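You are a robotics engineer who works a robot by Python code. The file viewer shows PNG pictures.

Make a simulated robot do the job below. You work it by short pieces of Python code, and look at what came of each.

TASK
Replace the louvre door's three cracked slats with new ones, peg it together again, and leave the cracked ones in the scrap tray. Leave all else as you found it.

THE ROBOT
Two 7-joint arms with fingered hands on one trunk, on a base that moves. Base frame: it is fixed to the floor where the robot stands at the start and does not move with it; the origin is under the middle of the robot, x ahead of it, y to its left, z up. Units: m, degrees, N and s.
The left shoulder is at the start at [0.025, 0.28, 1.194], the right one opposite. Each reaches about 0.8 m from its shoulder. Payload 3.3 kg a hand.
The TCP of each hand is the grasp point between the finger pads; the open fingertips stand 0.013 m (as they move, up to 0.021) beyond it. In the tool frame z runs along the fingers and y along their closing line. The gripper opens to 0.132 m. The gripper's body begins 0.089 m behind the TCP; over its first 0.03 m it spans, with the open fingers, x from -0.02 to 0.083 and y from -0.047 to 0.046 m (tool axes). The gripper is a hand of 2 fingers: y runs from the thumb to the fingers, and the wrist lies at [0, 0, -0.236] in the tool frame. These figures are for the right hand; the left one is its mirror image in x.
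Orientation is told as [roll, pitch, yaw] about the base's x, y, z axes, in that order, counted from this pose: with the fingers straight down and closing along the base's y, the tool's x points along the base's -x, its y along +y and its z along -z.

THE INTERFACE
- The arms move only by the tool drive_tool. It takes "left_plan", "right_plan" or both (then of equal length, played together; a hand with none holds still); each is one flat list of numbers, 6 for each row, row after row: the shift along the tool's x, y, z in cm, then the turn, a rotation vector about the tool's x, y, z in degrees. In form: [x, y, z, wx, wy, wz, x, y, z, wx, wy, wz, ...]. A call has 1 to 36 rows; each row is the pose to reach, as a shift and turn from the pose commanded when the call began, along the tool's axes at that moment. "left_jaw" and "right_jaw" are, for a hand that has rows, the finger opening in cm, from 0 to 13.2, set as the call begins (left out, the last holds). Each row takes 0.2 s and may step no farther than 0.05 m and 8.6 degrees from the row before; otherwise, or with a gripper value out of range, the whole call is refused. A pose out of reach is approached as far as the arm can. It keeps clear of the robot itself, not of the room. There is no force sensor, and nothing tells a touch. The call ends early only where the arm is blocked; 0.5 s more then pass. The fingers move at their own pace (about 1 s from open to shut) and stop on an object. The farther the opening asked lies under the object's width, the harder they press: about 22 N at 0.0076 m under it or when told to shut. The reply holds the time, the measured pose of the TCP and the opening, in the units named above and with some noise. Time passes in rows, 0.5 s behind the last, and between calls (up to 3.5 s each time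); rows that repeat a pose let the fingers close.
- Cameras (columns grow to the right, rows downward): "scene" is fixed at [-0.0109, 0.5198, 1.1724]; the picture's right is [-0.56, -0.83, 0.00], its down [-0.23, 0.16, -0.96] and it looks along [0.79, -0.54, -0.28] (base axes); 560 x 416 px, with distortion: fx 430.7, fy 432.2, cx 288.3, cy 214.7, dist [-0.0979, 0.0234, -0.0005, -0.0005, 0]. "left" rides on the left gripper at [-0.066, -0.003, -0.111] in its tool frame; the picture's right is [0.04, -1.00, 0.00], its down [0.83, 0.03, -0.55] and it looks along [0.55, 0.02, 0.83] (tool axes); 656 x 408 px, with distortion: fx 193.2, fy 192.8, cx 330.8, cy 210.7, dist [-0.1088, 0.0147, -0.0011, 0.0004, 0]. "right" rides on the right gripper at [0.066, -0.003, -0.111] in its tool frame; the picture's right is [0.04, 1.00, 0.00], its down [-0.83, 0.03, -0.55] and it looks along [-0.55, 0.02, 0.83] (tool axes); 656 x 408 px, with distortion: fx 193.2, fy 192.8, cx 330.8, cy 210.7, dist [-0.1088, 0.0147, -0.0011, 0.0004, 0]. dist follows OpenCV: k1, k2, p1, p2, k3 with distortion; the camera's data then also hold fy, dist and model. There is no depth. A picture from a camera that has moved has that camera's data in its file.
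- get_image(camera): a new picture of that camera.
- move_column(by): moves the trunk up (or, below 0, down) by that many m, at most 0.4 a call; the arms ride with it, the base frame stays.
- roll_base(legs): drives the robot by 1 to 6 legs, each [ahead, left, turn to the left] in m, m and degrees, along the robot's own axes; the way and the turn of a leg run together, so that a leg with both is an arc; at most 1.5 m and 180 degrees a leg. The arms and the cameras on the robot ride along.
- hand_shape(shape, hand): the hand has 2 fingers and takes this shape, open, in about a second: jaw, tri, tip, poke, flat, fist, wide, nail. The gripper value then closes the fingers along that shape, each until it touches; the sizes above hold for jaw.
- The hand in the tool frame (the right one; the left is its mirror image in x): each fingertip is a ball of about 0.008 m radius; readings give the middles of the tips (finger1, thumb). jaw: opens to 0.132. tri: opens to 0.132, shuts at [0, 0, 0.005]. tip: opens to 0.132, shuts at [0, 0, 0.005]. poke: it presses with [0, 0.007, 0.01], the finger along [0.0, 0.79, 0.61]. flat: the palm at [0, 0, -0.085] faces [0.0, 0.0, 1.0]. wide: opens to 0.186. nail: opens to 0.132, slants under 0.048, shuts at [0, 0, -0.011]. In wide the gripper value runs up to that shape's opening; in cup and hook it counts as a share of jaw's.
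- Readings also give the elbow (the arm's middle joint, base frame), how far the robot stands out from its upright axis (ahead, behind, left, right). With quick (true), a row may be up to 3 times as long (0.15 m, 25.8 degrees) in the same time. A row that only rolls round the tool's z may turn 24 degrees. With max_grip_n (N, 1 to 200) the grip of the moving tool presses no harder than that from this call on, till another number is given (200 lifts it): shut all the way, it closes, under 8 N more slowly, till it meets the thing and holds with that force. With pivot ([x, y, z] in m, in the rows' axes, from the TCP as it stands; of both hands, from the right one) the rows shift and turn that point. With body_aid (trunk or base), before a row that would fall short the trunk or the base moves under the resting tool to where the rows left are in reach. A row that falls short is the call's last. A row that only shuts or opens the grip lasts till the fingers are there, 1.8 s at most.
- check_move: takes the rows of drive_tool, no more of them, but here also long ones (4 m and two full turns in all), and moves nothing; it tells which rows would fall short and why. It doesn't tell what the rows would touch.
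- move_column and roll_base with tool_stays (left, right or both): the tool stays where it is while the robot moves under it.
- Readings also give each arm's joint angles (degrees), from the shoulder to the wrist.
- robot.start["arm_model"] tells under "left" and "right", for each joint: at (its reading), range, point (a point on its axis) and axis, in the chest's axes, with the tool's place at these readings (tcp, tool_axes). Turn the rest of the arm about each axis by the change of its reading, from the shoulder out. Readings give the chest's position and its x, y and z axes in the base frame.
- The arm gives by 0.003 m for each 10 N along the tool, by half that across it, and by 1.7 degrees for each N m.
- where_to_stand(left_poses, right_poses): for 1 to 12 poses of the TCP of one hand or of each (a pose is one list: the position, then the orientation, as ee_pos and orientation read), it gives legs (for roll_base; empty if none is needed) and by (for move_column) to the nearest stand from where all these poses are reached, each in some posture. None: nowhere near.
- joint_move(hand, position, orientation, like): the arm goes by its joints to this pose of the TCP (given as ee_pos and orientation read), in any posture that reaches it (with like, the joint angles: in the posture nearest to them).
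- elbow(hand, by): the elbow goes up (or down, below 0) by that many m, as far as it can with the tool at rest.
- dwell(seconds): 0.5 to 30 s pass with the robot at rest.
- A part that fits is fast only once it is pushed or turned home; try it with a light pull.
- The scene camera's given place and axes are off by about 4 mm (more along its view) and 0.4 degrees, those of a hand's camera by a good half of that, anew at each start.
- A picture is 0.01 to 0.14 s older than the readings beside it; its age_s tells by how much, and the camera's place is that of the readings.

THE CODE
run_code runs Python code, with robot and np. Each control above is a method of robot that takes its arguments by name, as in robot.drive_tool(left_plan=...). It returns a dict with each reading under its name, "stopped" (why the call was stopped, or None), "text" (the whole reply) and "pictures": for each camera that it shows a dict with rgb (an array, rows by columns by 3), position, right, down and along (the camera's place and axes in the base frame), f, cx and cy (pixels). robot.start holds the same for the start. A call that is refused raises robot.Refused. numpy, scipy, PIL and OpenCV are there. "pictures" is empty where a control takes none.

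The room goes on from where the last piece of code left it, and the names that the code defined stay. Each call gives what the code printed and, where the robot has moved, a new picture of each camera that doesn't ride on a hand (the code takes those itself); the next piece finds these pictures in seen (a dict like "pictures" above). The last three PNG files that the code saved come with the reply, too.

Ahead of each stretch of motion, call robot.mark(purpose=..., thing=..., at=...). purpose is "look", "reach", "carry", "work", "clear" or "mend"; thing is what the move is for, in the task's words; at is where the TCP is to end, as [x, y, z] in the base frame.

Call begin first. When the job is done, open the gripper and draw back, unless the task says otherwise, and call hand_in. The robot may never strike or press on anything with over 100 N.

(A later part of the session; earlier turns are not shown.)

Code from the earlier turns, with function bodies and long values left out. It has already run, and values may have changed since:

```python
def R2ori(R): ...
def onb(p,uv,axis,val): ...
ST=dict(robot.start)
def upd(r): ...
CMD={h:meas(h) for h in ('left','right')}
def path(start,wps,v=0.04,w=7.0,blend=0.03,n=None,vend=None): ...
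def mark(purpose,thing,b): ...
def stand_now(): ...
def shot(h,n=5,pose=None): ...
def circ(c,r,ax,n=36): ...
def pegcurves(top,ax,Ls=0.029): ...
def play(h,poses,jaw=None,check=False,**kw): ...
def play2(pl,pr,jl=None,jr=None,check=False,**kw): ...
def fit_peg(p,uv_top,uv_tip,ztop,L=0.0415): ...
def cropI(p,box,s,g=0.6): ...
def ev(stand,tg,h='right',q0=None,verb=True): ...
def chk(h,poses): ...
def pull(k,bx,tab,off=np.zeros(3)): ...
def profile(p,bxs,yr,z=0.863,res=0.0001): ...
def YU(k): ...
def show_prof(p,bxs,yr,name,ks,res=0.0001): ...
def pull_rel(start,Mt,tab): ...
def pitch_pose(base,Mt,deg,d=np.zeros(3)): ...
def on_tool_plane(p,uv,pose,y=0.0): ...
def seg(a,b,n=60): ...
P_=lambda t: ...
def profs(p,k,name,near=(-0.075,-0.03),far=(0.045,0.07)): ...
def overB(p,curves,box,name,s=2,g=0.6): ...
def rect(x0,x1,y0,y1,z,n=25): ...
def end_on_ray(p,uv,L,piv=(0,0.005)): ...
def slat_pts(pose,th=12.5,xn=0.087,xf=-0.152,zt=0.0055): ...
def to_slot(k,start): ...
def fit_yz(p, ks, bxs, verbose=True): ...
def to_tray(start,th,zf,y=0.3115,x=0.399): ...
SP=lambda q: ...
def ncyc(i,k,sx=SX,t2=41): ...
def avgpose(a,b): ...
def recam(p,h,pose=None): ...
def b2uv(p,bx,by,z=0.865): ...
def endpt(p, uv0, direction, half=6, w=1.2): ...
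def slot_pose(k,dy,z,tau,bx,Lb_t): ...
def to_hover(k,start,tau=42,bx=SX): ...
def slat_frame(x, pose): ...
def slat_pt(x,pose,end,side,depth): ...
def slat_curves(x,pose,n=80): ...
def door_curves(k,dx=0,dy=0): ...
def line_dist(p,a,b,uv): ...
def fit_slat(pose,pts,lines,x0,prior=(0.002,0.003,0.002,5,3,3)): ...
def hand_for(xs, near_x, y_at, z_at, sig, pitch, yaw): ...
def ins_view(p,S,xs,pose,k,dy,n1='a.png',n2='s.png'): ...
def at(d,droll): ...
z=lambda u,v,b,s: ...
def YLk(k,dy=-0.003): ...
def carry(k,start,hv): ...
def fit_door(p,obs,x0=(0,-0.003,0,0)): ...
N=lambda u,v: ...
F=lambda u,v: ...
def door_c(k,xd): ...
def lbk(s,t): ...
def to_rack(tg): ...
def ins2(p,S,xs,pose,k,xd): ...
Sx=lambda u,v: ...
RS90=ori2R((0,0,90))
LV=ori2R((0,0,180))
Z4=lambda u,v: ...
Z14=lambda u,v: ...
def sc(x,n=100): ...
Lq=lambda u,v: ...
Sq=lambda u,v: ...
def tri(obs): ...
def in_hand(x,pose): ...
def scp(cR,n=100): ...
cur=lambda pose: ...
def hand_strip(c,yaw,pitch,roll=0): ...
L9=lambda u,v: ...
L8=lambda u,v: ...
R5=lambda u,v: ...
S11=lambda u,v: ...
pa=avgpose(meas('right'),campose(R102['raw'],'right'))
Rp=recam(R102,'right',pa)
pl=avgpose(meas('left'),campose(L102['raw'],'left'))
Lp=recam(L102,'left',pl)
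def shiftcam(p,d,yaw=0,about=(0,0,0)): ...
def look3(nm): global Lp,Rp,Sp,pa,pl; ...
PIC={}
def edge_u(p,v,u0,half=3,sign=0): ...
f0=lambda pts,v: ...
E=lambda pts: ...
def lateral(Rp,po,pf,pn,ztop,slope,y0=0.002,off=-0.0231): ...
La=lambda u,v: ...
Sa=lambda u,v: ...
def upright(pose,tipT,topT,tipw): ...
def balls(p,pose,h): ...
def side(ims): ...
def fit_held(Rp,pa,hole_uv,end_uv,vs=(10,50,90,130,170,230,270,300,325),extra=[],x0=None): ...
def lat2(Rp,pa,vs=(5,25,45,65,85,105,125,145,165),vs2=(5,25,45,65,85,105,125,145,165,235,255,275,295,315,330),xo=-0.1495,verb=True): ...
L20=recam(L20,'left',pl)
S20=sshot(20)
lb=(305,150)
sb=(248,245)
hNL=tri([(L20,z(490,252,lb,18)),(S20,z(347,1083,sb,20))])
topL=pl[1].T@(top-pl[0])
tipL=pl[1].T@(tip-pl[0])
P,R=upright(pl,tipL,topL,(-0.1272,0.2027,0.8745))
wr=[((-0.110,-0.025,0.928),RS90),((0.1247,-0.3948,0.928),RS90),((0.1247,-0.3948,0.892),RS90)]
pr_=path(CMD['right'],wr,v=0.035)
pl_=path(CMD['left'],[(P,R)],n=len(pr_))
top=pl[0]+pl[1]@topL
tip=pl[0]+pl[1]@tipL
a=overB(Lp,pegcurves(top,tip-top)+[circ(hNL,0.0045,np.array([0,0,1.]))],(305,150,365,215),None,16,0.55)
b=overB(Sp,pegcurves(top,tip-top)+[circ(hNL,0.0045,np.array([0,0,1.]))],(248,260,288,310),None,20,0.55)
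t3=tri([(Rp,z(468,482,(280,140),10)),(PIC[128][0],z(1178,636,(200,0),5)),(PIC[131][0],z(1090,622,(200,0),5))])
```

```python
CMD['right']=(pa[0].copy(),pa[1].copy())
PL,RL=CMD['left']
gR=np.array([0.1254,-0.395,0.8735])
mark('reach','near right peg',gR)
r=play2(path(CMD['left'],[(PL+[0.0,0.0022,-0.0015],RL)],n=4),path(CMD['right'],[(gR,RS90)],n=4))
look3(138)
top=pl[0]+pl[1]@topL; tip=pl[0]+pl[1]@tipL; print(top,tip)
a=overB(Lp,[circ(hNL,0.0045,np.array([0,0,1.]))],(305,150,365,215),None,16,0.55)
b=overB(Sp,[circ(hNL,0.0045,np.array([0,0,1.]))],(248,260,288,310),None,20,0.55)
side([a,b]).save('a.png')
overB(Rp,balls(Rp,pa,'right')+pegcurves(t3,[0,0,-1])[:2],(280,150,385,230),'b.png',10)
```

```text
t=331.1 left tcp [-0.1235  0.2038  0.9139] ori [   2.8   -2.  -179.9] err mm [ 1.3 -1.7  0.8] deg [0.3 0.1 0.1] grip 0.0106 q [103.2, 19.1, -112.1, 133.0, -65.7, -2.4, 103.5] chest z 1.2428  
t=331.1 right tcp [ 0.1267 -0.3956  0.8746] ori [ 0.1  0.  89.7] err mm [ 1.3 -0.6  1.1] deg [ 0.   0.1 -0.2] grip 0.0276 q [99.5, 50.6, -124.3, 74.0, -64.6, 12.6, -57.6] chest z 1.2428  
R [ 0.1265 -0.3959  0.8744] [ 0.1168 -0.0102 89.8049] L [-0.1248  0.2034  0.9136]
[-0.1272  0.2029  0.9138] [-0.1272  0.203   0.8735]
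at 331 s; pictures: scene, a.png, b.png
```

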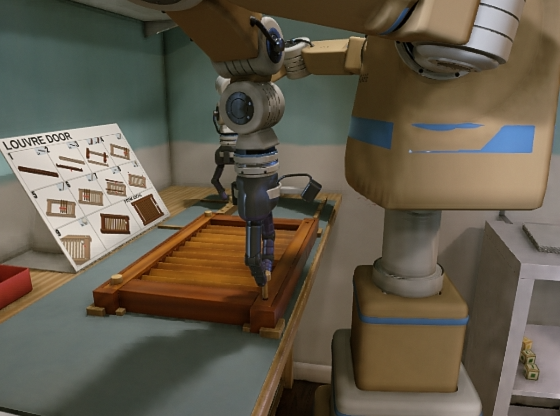

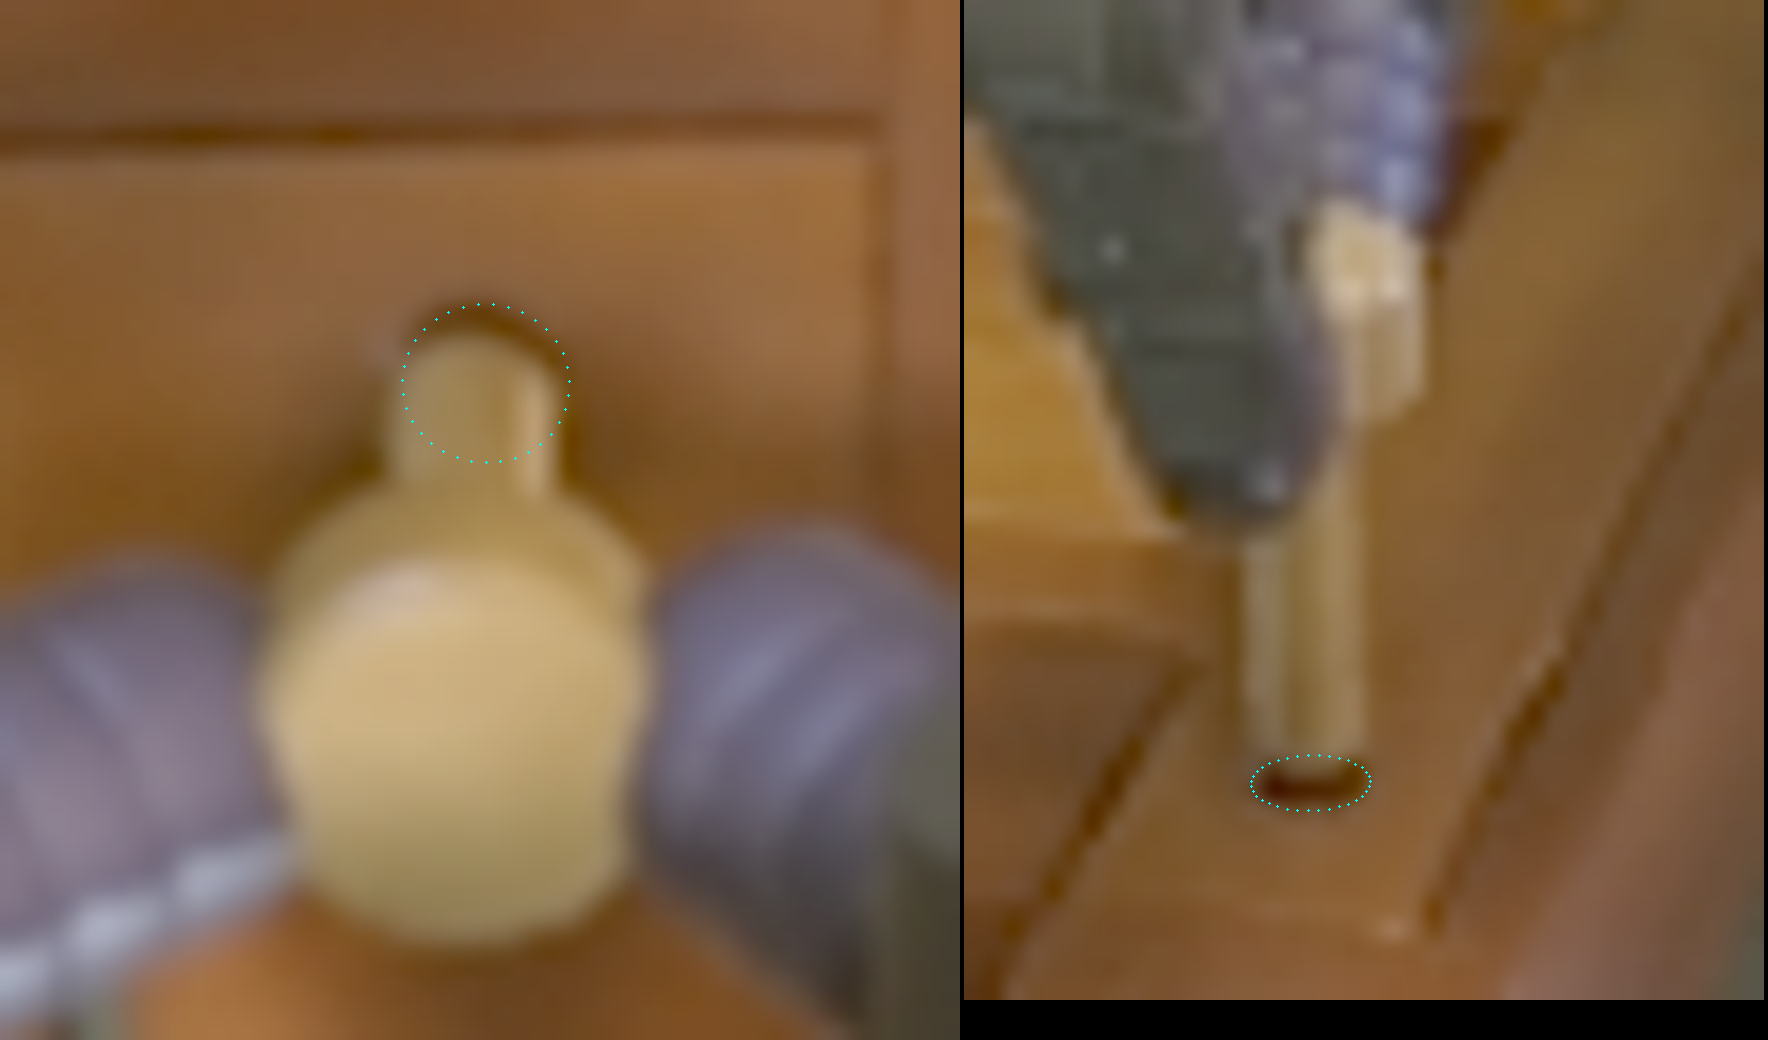

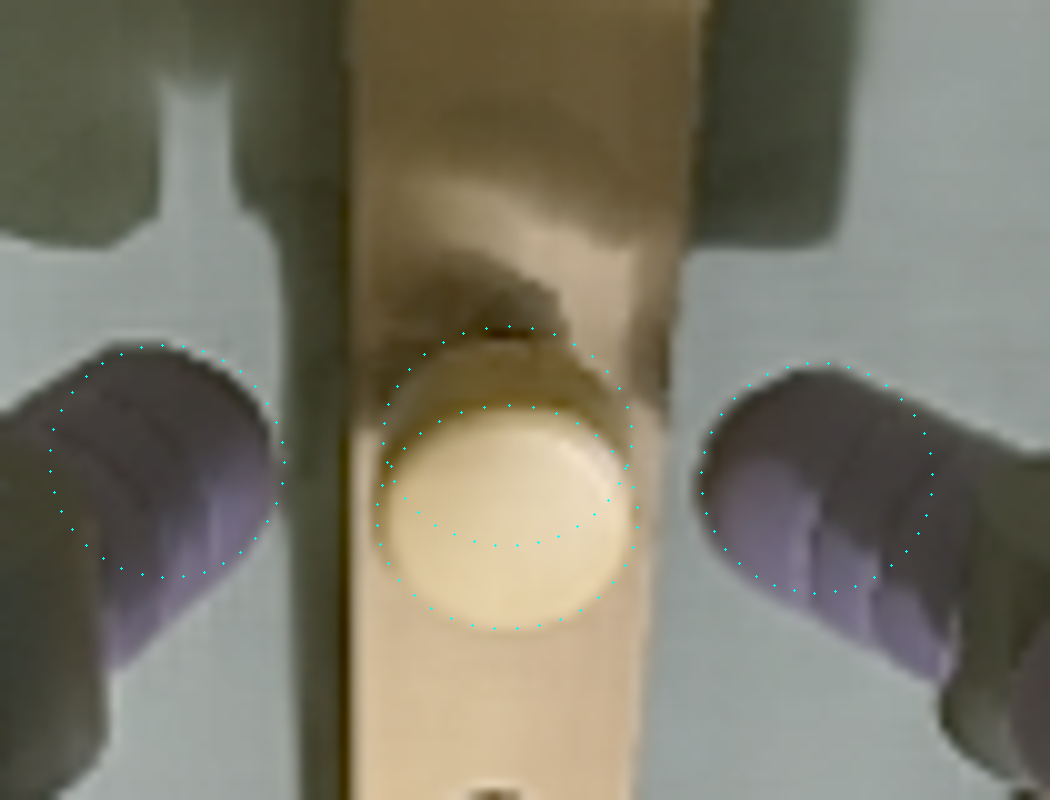

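```python
PL,RL=CMD['left']; PR,RR=CMD['right']
PL1=PL+[-0.0002,0,-0.012]; PR1=PR+[-0.0009,0.0008,-0.0003]
mark('carry','near left peg',PL1)
r=play2(path(CMD['left'],[(PL1,RL)],n=6),[(PR1,RR)]*6,None,0,max_grip_n=12)
look3(139)
top=pl[0]+pl[1]@topL; tip=pl[0]+pl[1]@tipL; print(top,tip)
a=overB(Lp,pegcurves(top,tip-top)[:2],(305,150,365,215),None,16,0.55)
b=overB(Sp,pegcurves(top,tip-top)[:2],(248,260,288,310),None,20,0.55)
side([a,b]).save('a.png')
overB(Rp,balls(Rp,pa,'right')+pegcurves(t3,[0,0,-1])[:2],(280,150,385,230),'b.png',10)
```

```text
t=332.5 left tcp [-0.1254  0.203   0.9018] ori [   2.8   -2.  -179.9] err mm [-0.4 -2.5  0.7] deg [0.3 0.1 0.1] grip 0.0105 q [101.2, 18.6, -113.2, 131.8, -65.4, -4.4, 102.5] chest z 1.2428  
t=332.5 right tcp [ 0.1246 -0.3952  0.8734] ori [ 0.1  0.  89.8] err mm [ 0.1 -1.   0.2] deg [ 0.   0.1 -0.1] grip 0.0147 q [99.5, 50.8, -124.2, 74.8, -64.6, 12.2, -57.2] chest z 1.2428  
R [ 0.1251 -0.395   0.874 ] [ 0.1132 -0.0239 89.88  ] L [-0.1254  0.2025  0.9016]
[-0.1278  0.2019  0.9018] [-0.1278  0.2021  0.8615]
at 333 s; pictures: scene, a.png, b.png
```

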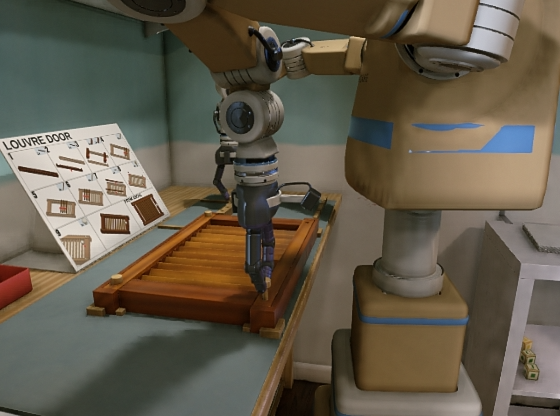

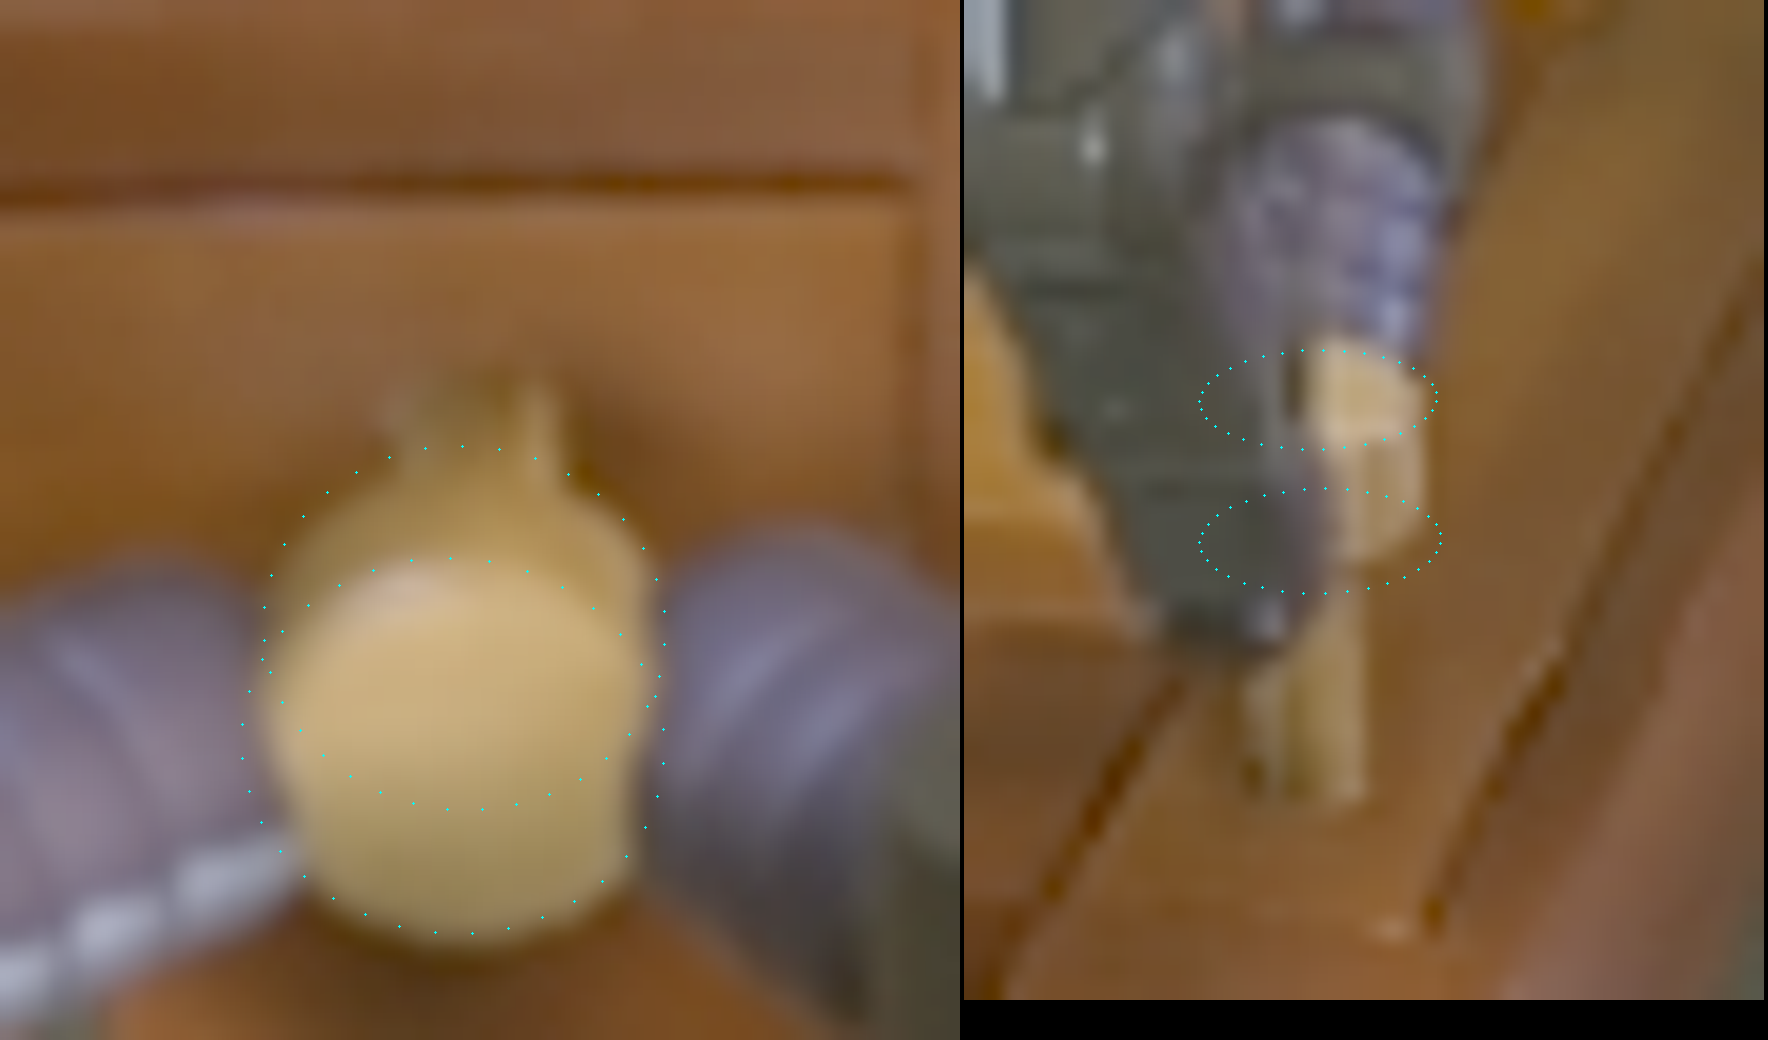

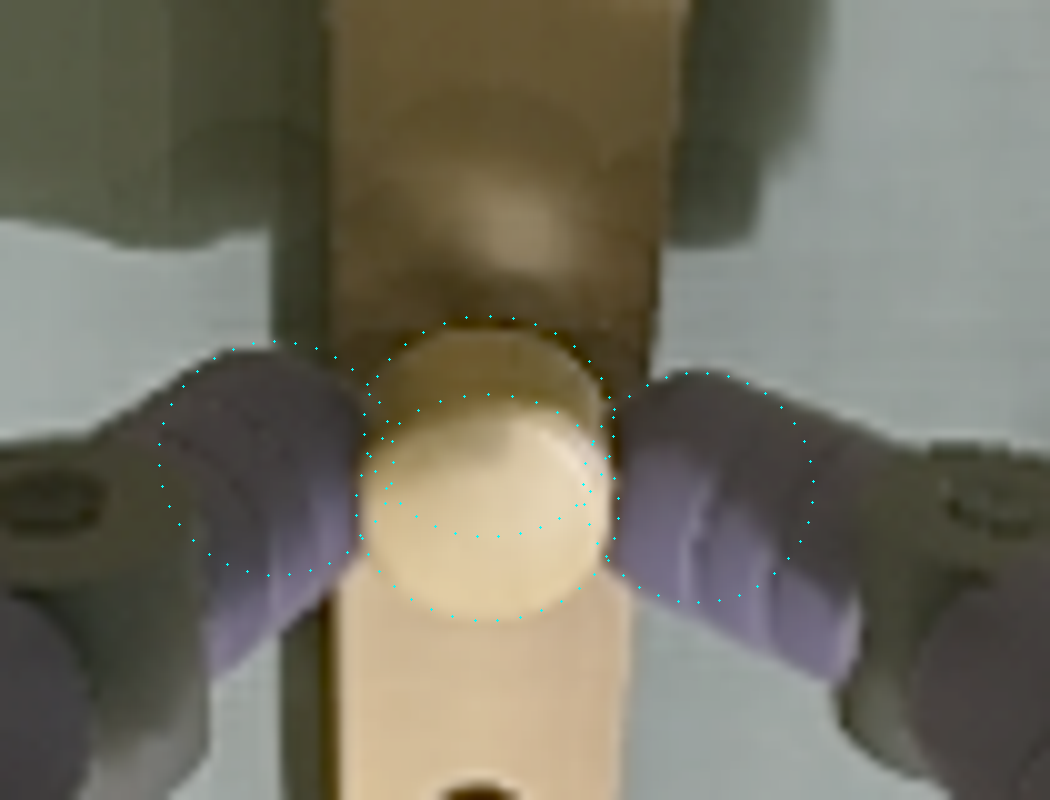

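```python
st=stand_now(); print(st, ST['trunk travel left (down, up)'], ST['chest axes'])
for tz in (0.05,0.12,0.15,0.18,0.21):
    print(tz)
    s2=(st[0],st[1],st[2],tz)
    ev(s2,[('via',(0.0,-0.3,0.925),RS90),('via2',(-0.05,-0.25,0.925),RS90)]+[('NRh',(-0.1275,-0.198,0.918),RS90),('NR',(-0.1275,-0.198,0.885),RS90)])
    ev(s2,[('NLh',(-0.1275,0.2015,0.915),LV),('NL',(-0.1275,0.2015,0.885),LV)],'left')
```

```text
(np.float64(-0.3515033231511679), np.float64(0.013102053796471714), 7.649999999999999, 0.05030000000000001) [-0.526, 0.235] [[0.6148, 0.7885, -0.0183], [-0.7886, 0.6149, 0.0013], [0.0123, 0.0136, 0.9998]]
0.05
  via      err 0.0 marg 15 [ 116   56 -127  126  -69    2  -17] elbow [-0.09 -0.47  1.3 ] wrist [ 0.   -0.3   1.16]
  via2     err 0.4 marg 5 [ 114   48 -124  139  -68   -3    4] elbow [-0.06 -0.43  1.31] wrist [-0.05 -0.25  1.16]
  NRh      err 83.7 marg 0 [ 118   23 -133  144  -53  -14   34] elbow [-0.02 -0.32  1.35] wrist [-0.09 -0.18  1.15]
  NR       err 45.9 marg 0 [ 107   23 -133  144  -57  -22   32] elbow [-0.   -0.32  1.3 ] wrist [-0.11 -0.19  1.12]
  NLh      err 0.2 marg 9 [ 104   15 -112  135  -68   -4  109] elbow [-0.09  0.38  1.3 ] wrist [-0.13  0.2   1.15]
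  NL       err 0.1 marg 12 [  99   14 -115  132  -67   -9  106] elbow [-0.08  0.38  1.27] wrist [-0.13  0.2   1.12]
0.12
  via      err 0.0 marg 18 [  97   56 -120  118  -66   -9  -23] elbow [-0.07 -0.46  1.32] wrist [ 0.   -0.3   1.16]
  via2     err 0.1 marg 13 [  94   49 -119  131  -68  -16   -3] elbow [-0.05 -0.43  1.31] wrist [-0.05 -0.25  1.16]
  NRh      err 0.5 marg 1 [  97   24 -132  143  -59  -28   28] elbow [ 0.   -0.32  1.32] wrist [-0.13 -0.2   1.15]
  NR       err 0.3 marg 7 [  83   30 -123  137  -69  -32   21] elbow [-0.01 -0.35  1.26] wrist [-0.13 -0.2   1.12]
  NLh      err 0.0 marg 18 [  93   13 -119  126  -65  -15  101] elbow [-0.08  0.38  1.31] wrist [-0.13  0.2   1.15]
  NL       err 0.0 marg 21 [  88   13 -122  122  -63  -19   97] elbow [-0.08  0.37  1.28] wrist [-0.13  0.2   1.12]
0.15
  via      err 0.0 marg 23 [  92   55 -121  114  -61  -12  -26] elbow [-0.07 -0.46  1.33] wrist [ 0.   -0.3   1.16]
  via2     err 0.0 marg 18 [  89   47 -121  126  -64  -20   -8] elbow [-0.05 -0.43  1.32] wrist [-0.05 -0.25  1.16]
  NRh      err 0.3 marg 6 [  83   30 -123  138  -69  -32   22] elbow [-0.01 -0.35  1.29] wrist [-0.13 -0.2   1.15]
  NR       err 0.1 marg 13 [  77   31 -123  131  -66  -36   14] elbow [-0.02 -0.36  1.26] wrist [-0.13 -0.2   1.12]
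  NLh      err 0.0 marg 21 [  88   13 -122  122  -63  -19   97] elbow [-0.08  0.37  1.31] wrist [-0.13  0.2   1.15]
  NL       err 0.0 marg 23 [  84   13 -124  116  -60  -22   92] elbow [-0.08  0.37  1.29] wrist [-0.13  0.2   1.12]
0.18
  via      err 0.0 marg 25 [  87   53 -122  110  -57  -14  -29] elbow [-0.07 -0.45  1.34] wrist [ 0.   -0.3   1.16]
  via2     err 0.0 marg 23 [  84   46 -122  121  -60  -23  -12] elbow [-0.05 -0.43  1.33] wrist [-0.05 -0.25  1.16]
  NRh      err 0.1 marg 12 [  78   31 -123  132  -66  -35   15] elbow [-0.02 -0.36  1.29] wrist [-0.13 -0.2   1.15]
  NR       err 0.0 marg 19 [  72   32 -124  125  -61  -38    6] elbow [-0.03 -0.36  1.27] wrist [-0.13 -0.2   1.12]
  NLh      err 0.0 marg 23 [  84   13 -124  116  -61  -22   92] elbow [-0.08  0.37  1.32] wrist [-0.13  0.2   1.15]
  NL       err 0.0 marg 21 [  79   12 -126  111  -57  -24   87] elbow [-0.09  0.37  1.3 ] wrist [-0.13  0.2   1.12]
0.21
  via      err 0.0 marg 24 [  82   51 -123  105  -52  -15  -32] elbow [-0.06 -0.45  1.35] wrist [ 0.   -0.3   1.16]
  via2     err 0.0 marg 25 [  79   45 -122  116  -55  -25  -17] elbow [-0.05 -0.42  1.34] wrist [-0.05 -0.25  1.16]
  NRh      err 0.0 marg 18 [  72   32 -124  126  -61  -38    7] elbow [-0.03 -0.36  1.3 ] wrist [-0.13 -0.2   1.15]
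  NR       err 0.0 marg 23 [  67   32 -124  118  -55  -39   -2] elbow [-0.04 -0.36  1.28] wrist [-0.13 -0.2   1.12]
  NLh      err 0.0 marg 22 [  79   13 -125  111  -58  -24   87] elbow [-0.09  0.37  1.32] wrist [-0.13  0.2   1.15]
  NL       err 0.0 marg 20 [  75   12 -127  104  -54  -25   82] elbow [-0.1   0.37  1.3 ] wrist [-0.13  0.2   1.12]
at 333 s; pictures: none, as the robot has not moved
```

```python
PL,RL=CMD['left']; PR,RR=CMD['right']
PL1=PL+[0,0,-0.0072]; PR1=PR+[0,0,0.036]
mark('carry','near pegs',PL1)
r=play2(path(CMD['left'],[(PL1,RL)],n=6),path(CMD['right'],[(PR1,RR)],n=6))
look3(140)
top=pl[0]+pl[1]@topL; tip=pl[0]+pl[1]@tipL; print(top,tip)
a=overB(Lp,pegcurves(top,tip-top)[:2],(305,150,365,215),None,14,0.55)
b=overB(Sp,pegcurves(top,tip-top)[:2],(248,260,288,310),None,18,0.55)
side([a,b]).save('a.png')
cropI(Rp,(295,150,365,220),14).save('b.png')
```

```text
t=334.0 left tcp [-0.1242  0.2038  0.8969] ori [   3.    -1.9 -179.9] err mm [ 0.8 -1.7  3. ] deg [ 0.1 -0.   0.1] grip 0.0107 q [100.1, 18.5, -113.7, 130.9, -65.3, -5.5, 101.7] chest z 1.2428  
t=334.0 right tcp [ 0.1259 -0.395   0.9086] ori [ 0.1 -0.1 89.9] err mm [ 1.4 -0.8 -0.6] deg [ 0.1  0.1 -0.1] grip 0.0146 q [104.7, 51.9, -123.3, 76.9, -69.9, 13.2, -57.5] chest z 1.2428  
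R [ 0.1254 -0.3947  0.9088] [ 0.0784 -0.1106 89.8917] L [-0.1244  0.203   0.8958]
[-0.1267  0.2025  0.896 ] [-0.1267  0.2026  0.8557]
at 334 s; pictures: scene, a.png, b.png
```

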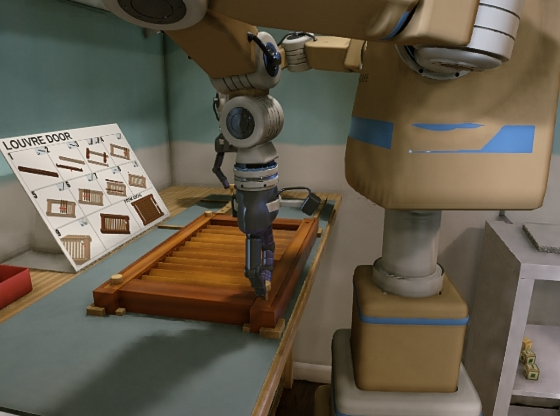

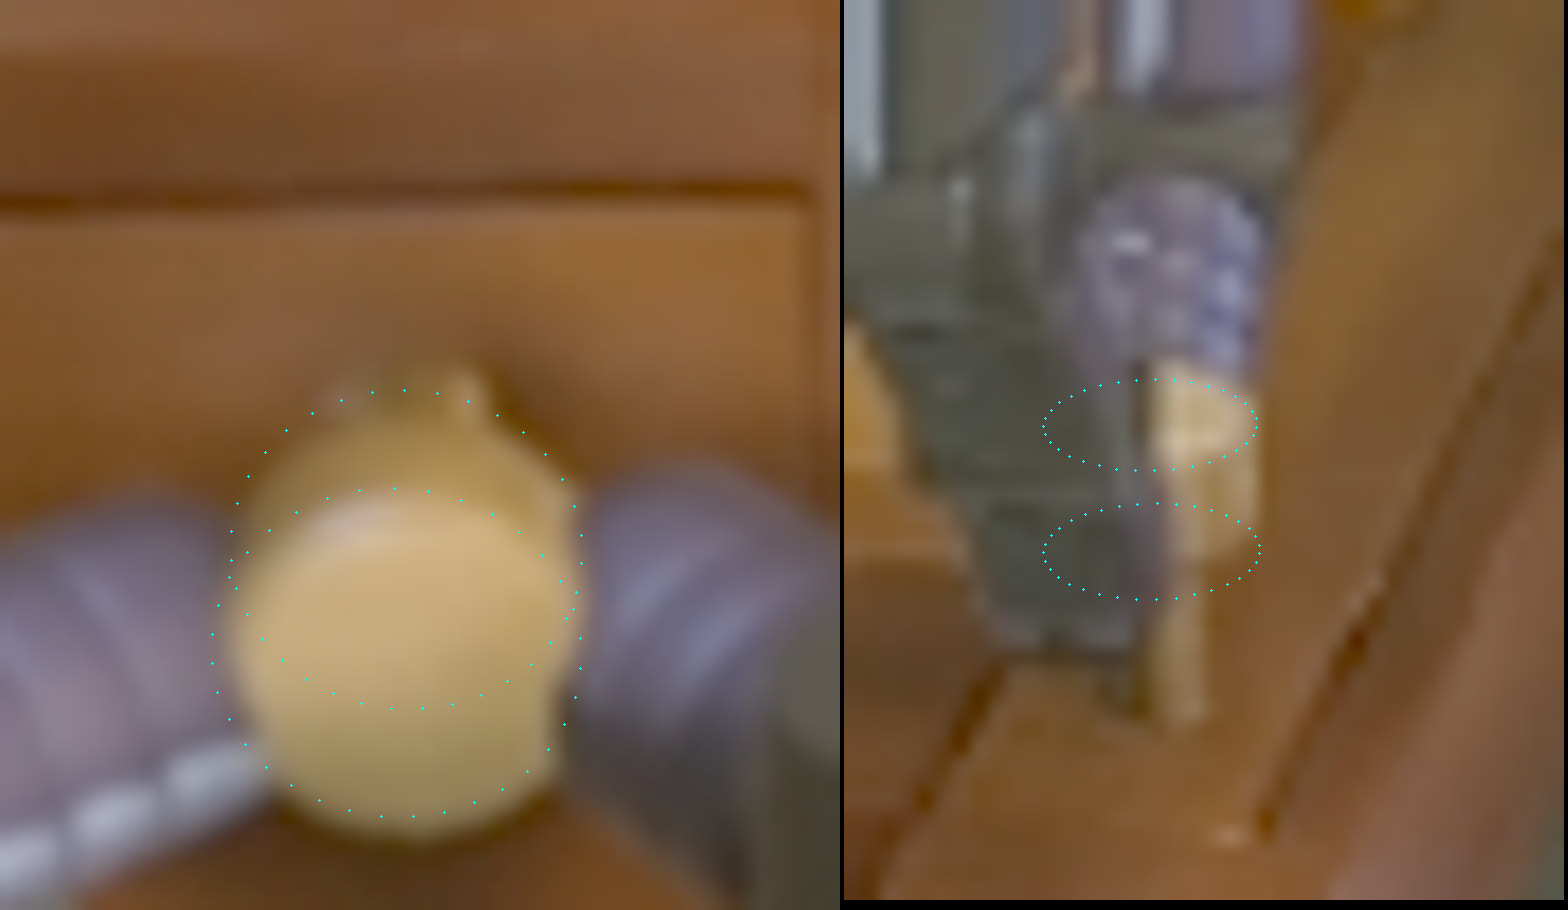

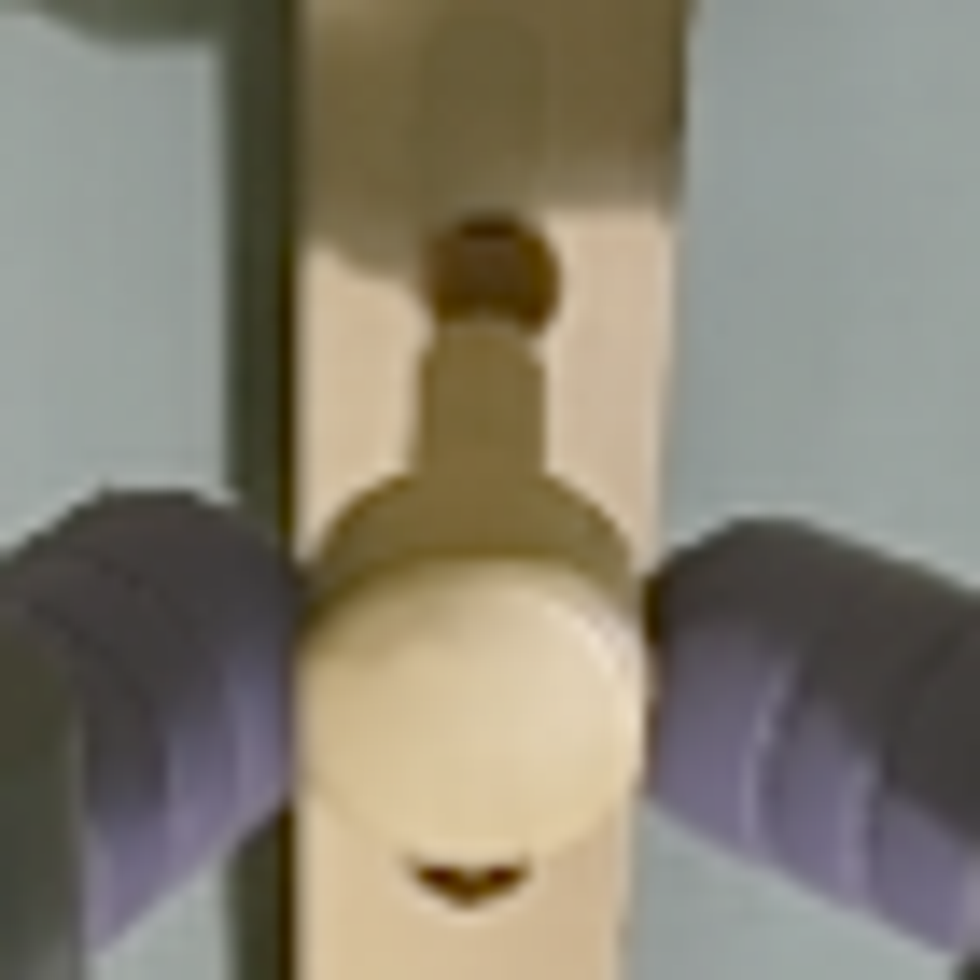

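```python
CMD['right']=(pa[0].copy(),pa[1].copy())
PL,RL=CMD['left']
via=np.array([-0.03,-0.27,0.925])
pr_=path(CMD['right'],[((0.10,-0.375,0.925),RS90),(via,RS90)],v=0.03); n=len(pr_)
Pu=PL+[0,0,0.0015]
pl_=[(Pu,RL)]*2+path((Pu,RL),[((-0.1275,0.2035,0.915),LV)],n=n-2)
print(n,chk('right',pr_))
mark('carry','near right peg',via)
r=play2(pl_,pr_,2.8,None)
mark('carry','near right peg',via)
r=upd(robot.move_column(by=0.13,tool_stays='both')); print(r['stopped'],stand_now())
look3(141)
CMD['right']=(pa[0].copy(),pa[1].copy()); CMD['left']=(pl[0].copy(),pl[1].copy())
print(ST['right_grip_width'],ST['right_joint angles'])
cropI(Rp,(180,60,560,300),5).save('a.png')
side([cropI(Lp,(295,140,375,215),10,0.55),cropI(Sp,(248,260,288,310),15,0.55)]).save('b.png')
```

```text
9 every row is in reach
t=336.2 left tcp [-0.126   0.2024  0.915 ] ori [   0.2   -0.1 -179.8] err mm [ 1.5 -1.1 -0. ] deg [-0.2  0.1  0.3] grip 0.0284 q [104.8, 14.7, -112.2, 134.4, -67.1, -3.1, 109.1] chest z 1.2418  
t=336.2 right tcp [-0.0301 -0.2708  0.9266] ori [ 0.   0.  89.9] err mm [-0.1 -0.8  1.6] deg [ 0.   0.  -0.1] grip 0.0146 q [109.4, 55.1, -117.5, 134.0, -74.1, -0.9, -6.1] chest z 1.2418  
None (np.float64(-0.3515033231511679), np.float64(0.013102053796471714), 7.649999999999999, 0.18120000000000003)
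R [-0.0309 -0.2704  0.9247] [ 0.1657 -0.0328 89.9344] L [-0.1271  0.2016  0.9138]
0.0146 [85.9, 49.4, -124.6, 116.5, -56.2, -18.4, -20.1]
at 339 s; pictures: scene, a.png, b.png
```

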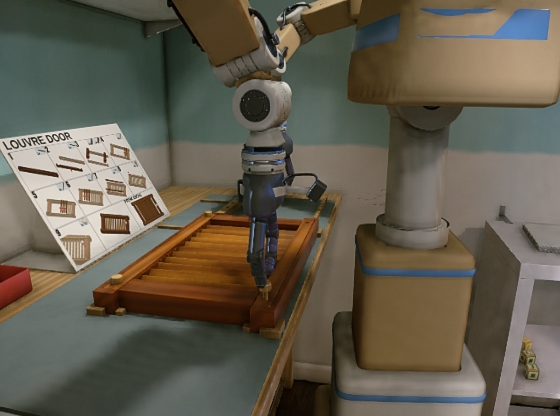

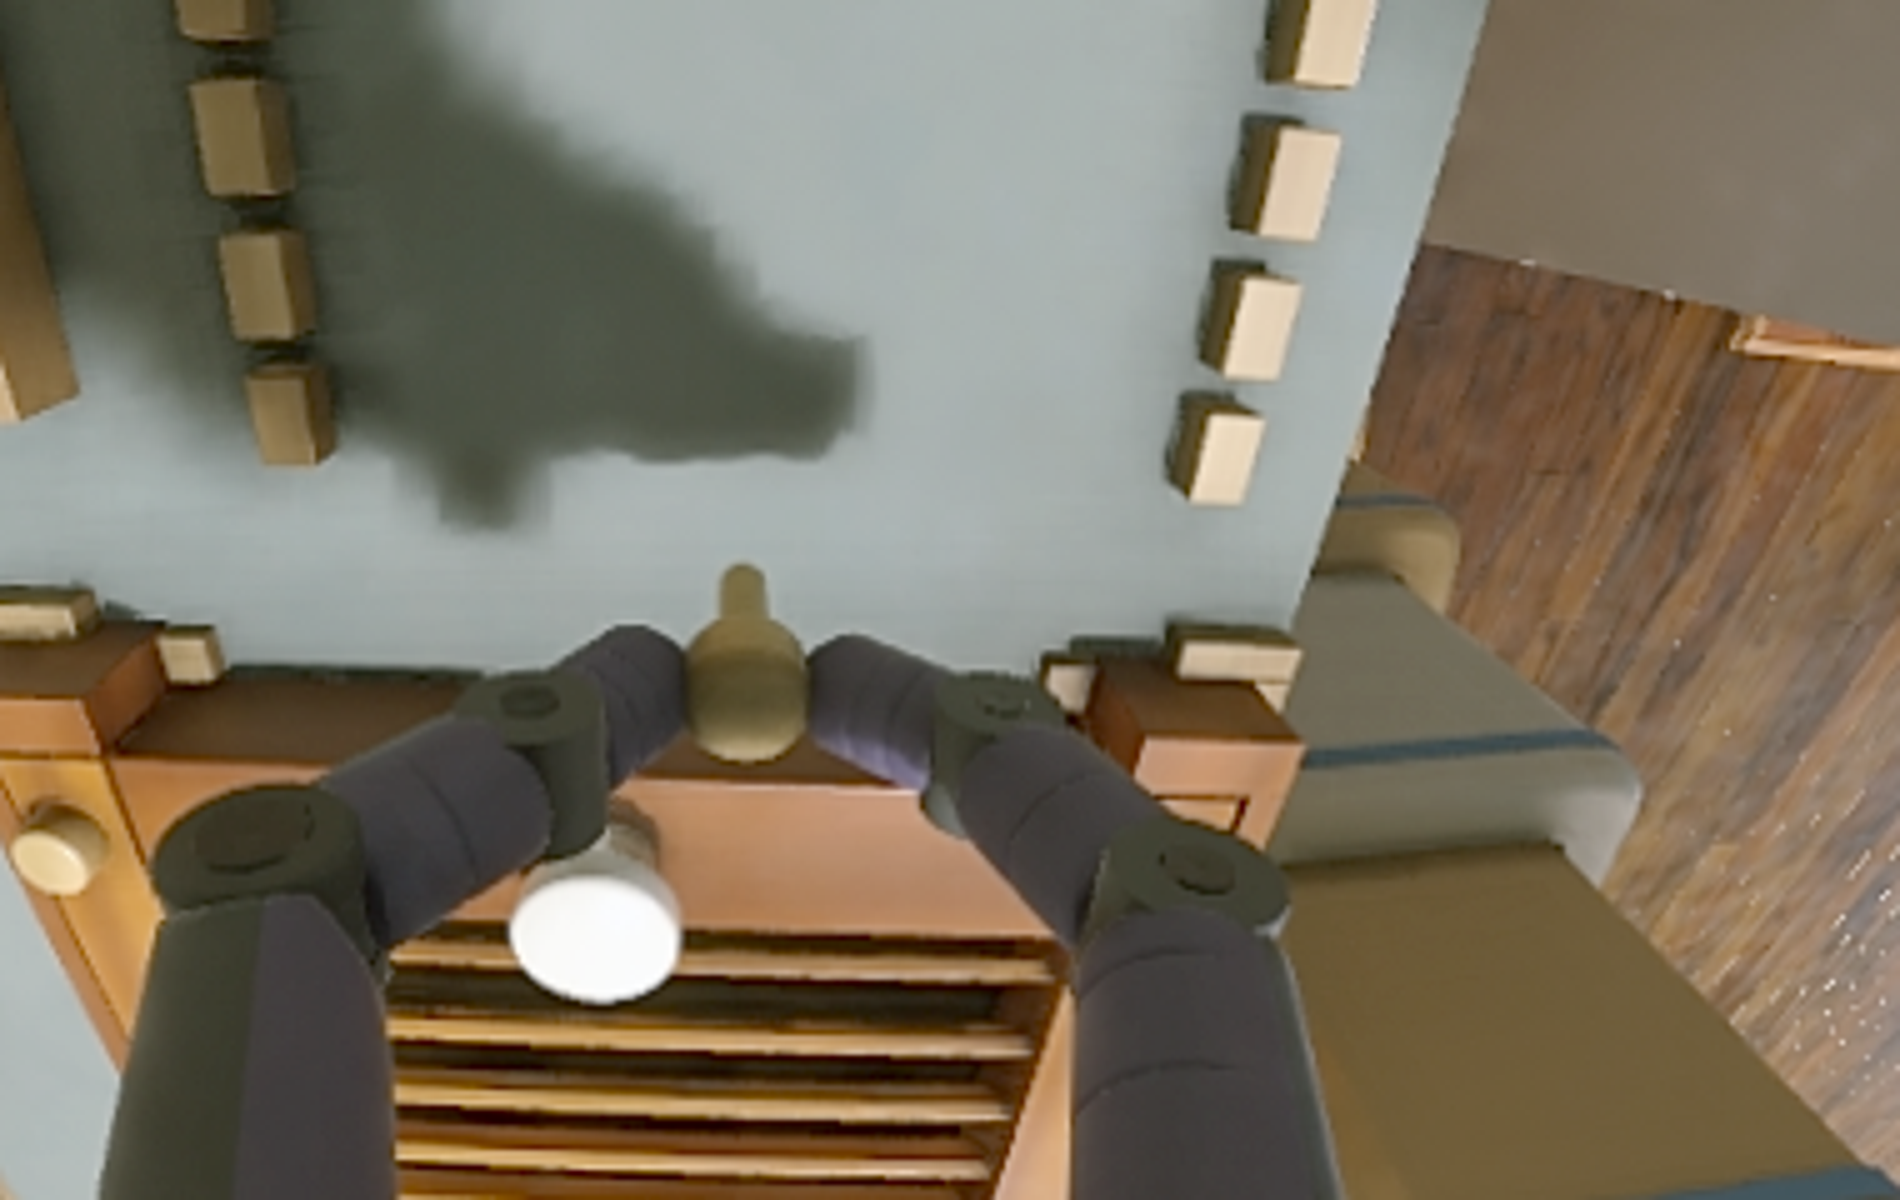

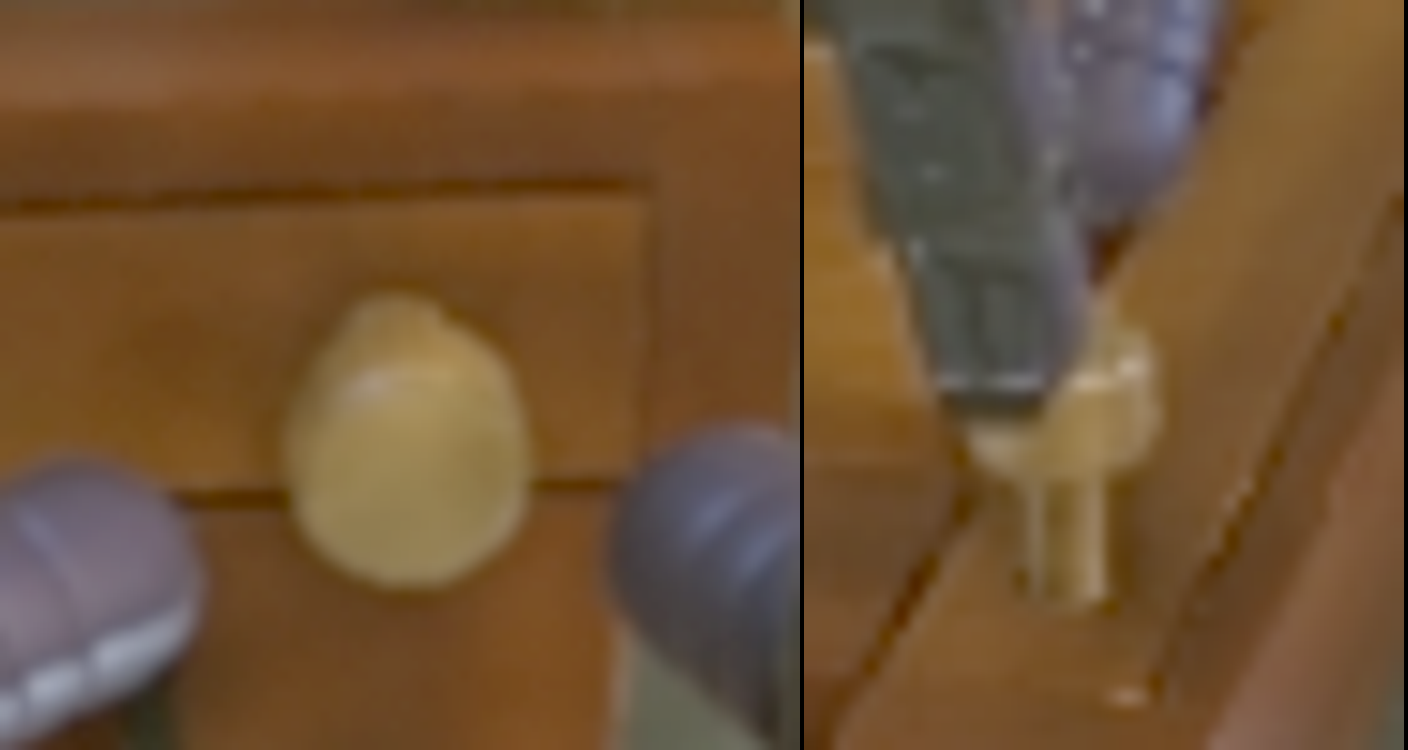

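```python
topR,tipR=fit_peg(Rp,z(747,706,(180,60),5),z(742,586,(180,60),5),-0.0002,L=0.0412); print(topR,tipR)
P,R=upright(pa,tipR,topR,(-0.1273,-0.1975,0.8795)); print(P,R2ori(R))
ps=path(CMD['right'],[(P,R)],v=0.028); print(chk('right',ps))
mark('carry','near right peg',P)
play('right',ps)
look3(142)
top=pa[0]+pa[1]@topR; tip=pa[0]+pa[1]@tipR; print(top,tip)
cropI(Rp,(295,135,365,215),14,0.55).save('a.png')
overB(Sp,pegcurves(top,tip-top),(290,190,330,232),'b.png',22,0.6)
```

```text
[ 0.     -0.0001 -0.0002] [-0.0007 -0.0013  0.041 ]
[-0.1274 -0.1975  0.9205] [ 1.6593  0.9804 89.9468]
every row is in reach
t=341.1 right tcp [-0.1257 -0.1971  0.9193] ori [ 1.6  1.1 89.7] err mm [ 1.7  0.4 -1.2] deg [-0.1 -0.1 -0.2] grip 0.0146 q [78.3, 30.9, -123.8, 130.4, -65.1, -31.2, 13.2] chest z 1.3752  
R [-0.1267 -0.1977  0.9203] [ 1.6008  1.1038 89.7654] L [-0.1272  0.2021  0.9143]
[-0.1266 -0.1978  0.9205] [-0.1265 -0.1978  0.8793]
at 341 s; pictures: scene, a.png, b.png
```

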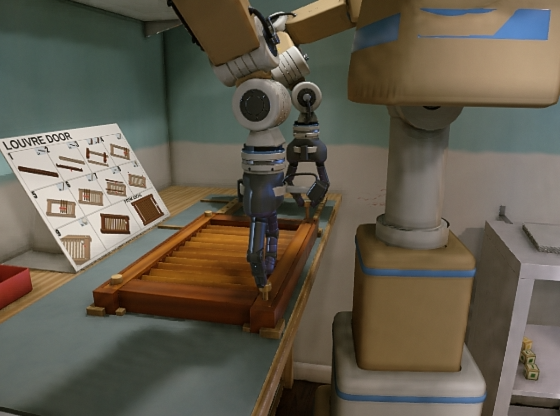

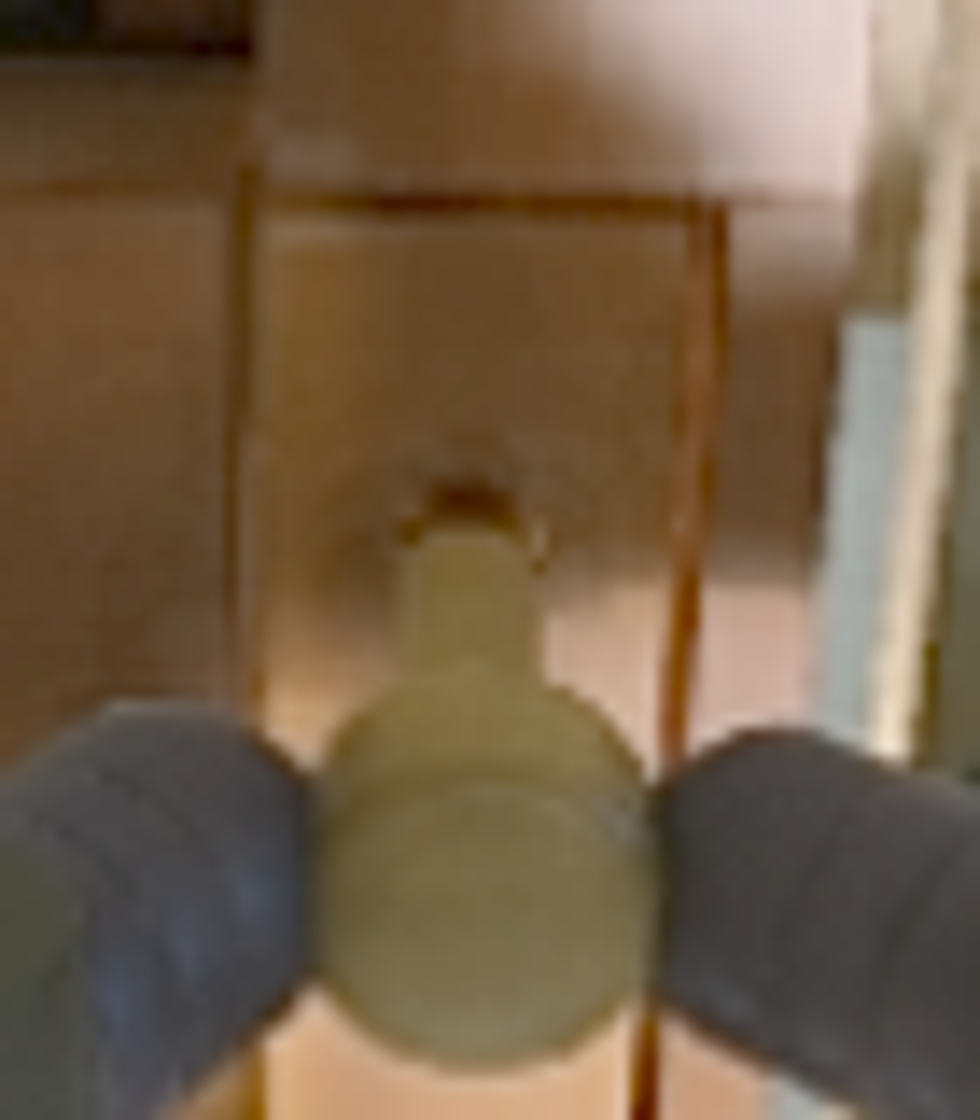

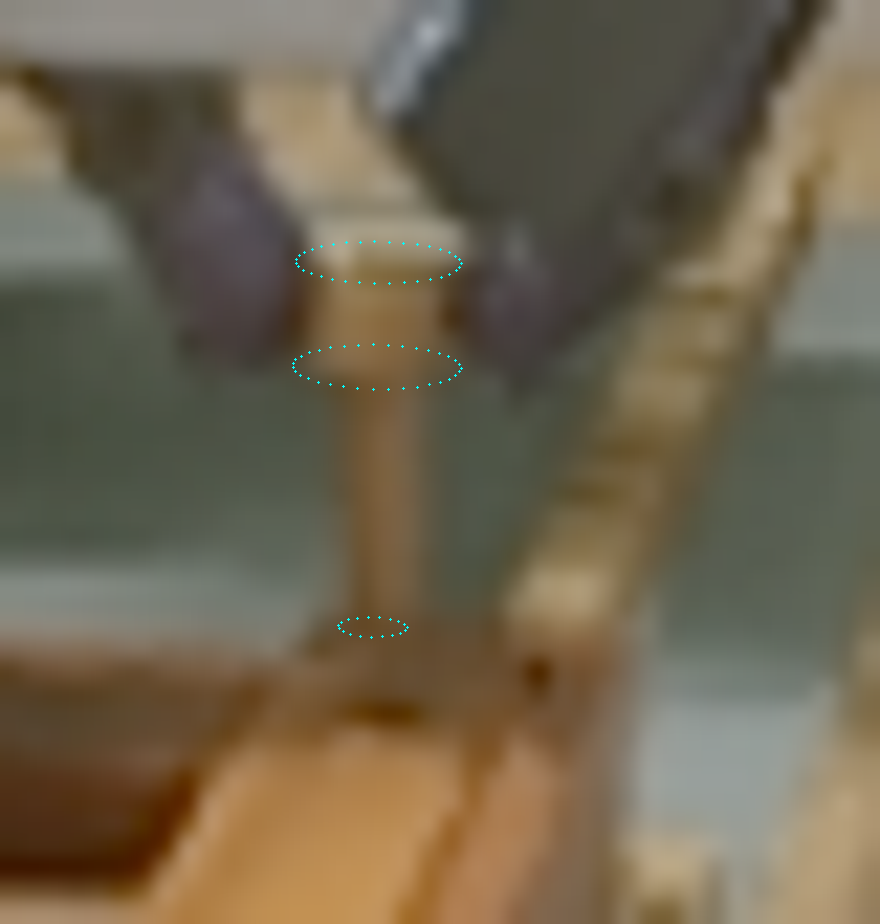

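```python
b=(295,135);s=14
for nm,uv in [('hole',(470,540)),('holetop',(468,478)),('rail edge',(228,500)),('strip far',(255,500)),('strip near',(672,500)),('rim',(712,500)),('outer',(828,500)),('end',(470,218)),('wall',(470,195))]:
    print(nm,onb(Rp,z(*uv,b,s),2,0.8705))
hNR=tri([(Rp,z(470,540,b,s)),(Sp,z(385,712,(290,190),22))])
tp=tri([(Rp,z(487,920,b,s)),(Sp,z(385,243,(290,190),22))])
t_,b_=fit_peg(Rp,z(487,920,b,s),z(472,588,b,s),float((pa[1].T@(tp-pa[0]))[2]),L=0.0412); print(t_,b_,pa[0]+pa[1]@t_,pa[0]+pa[1]@b_)
t_,b_=fit_peg(Rp,z(487,920,b,s),z(472,588,b,s),-0.0005,L=0.0412); print(t_,b_,pa[0]+pa[1]@t_,pa[0]+pa[1]@b_)
print(onb(Sp,z(385,712,(290,190),22),1,-0.1975),onb(Sp,z(388,600,(290,190),22),1,-0.1975),onb(Sp,z(383,243,(290,190),22),1,-0.1975))
R20=recam(shot('right',20),'right',pa)
cropI(R20,(315,160,345,185),36,0.45).save('a.png')
```

```text
hole [-0.1268 -0.1977  0.8705]
holetop [-0.1266 -0.2018  0.8705]
rail edge [-0.1115 -0.2     0.8705]
strip far [-0.1132 -0.2001  0.8705]
strip near [-0.1395 -0.2007  0.8705]
rim [-0.142  -0.2007  0.8705]
outer [-0.1494 -0.201   0.8705]
end [-0.1263 -0.2182  0.8705]
wall [-0.1262 -0.2196  0.8705]
[-0.127  -0.1976  0.8701] [ 0.2 -0.  -0.4 -0. ]
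[-0.1268 -0.1989  0.9219] [ 0.  -0.  -0.1 -0. ]
[ 0.0012  0.0001 -0.0015] [ 0.0001 -0.001   0.0396] [-0.1268 -0.1989  0.9219] [-0.1268 -0.1986  0.8807]
[ 0.0006  0.0002 -0.0005] [-0.0004 -0.001   0.0407] [-0.1268 -0.1983  0.9208] [-0.1268 -0.1982  0.8796]
[-0.1281 -0.1975  0.8702] [-0.1282 -0.1975  0.8827] [-0.1271 -0.1975  0.9222]
at 341 s; pictures: a.png
```

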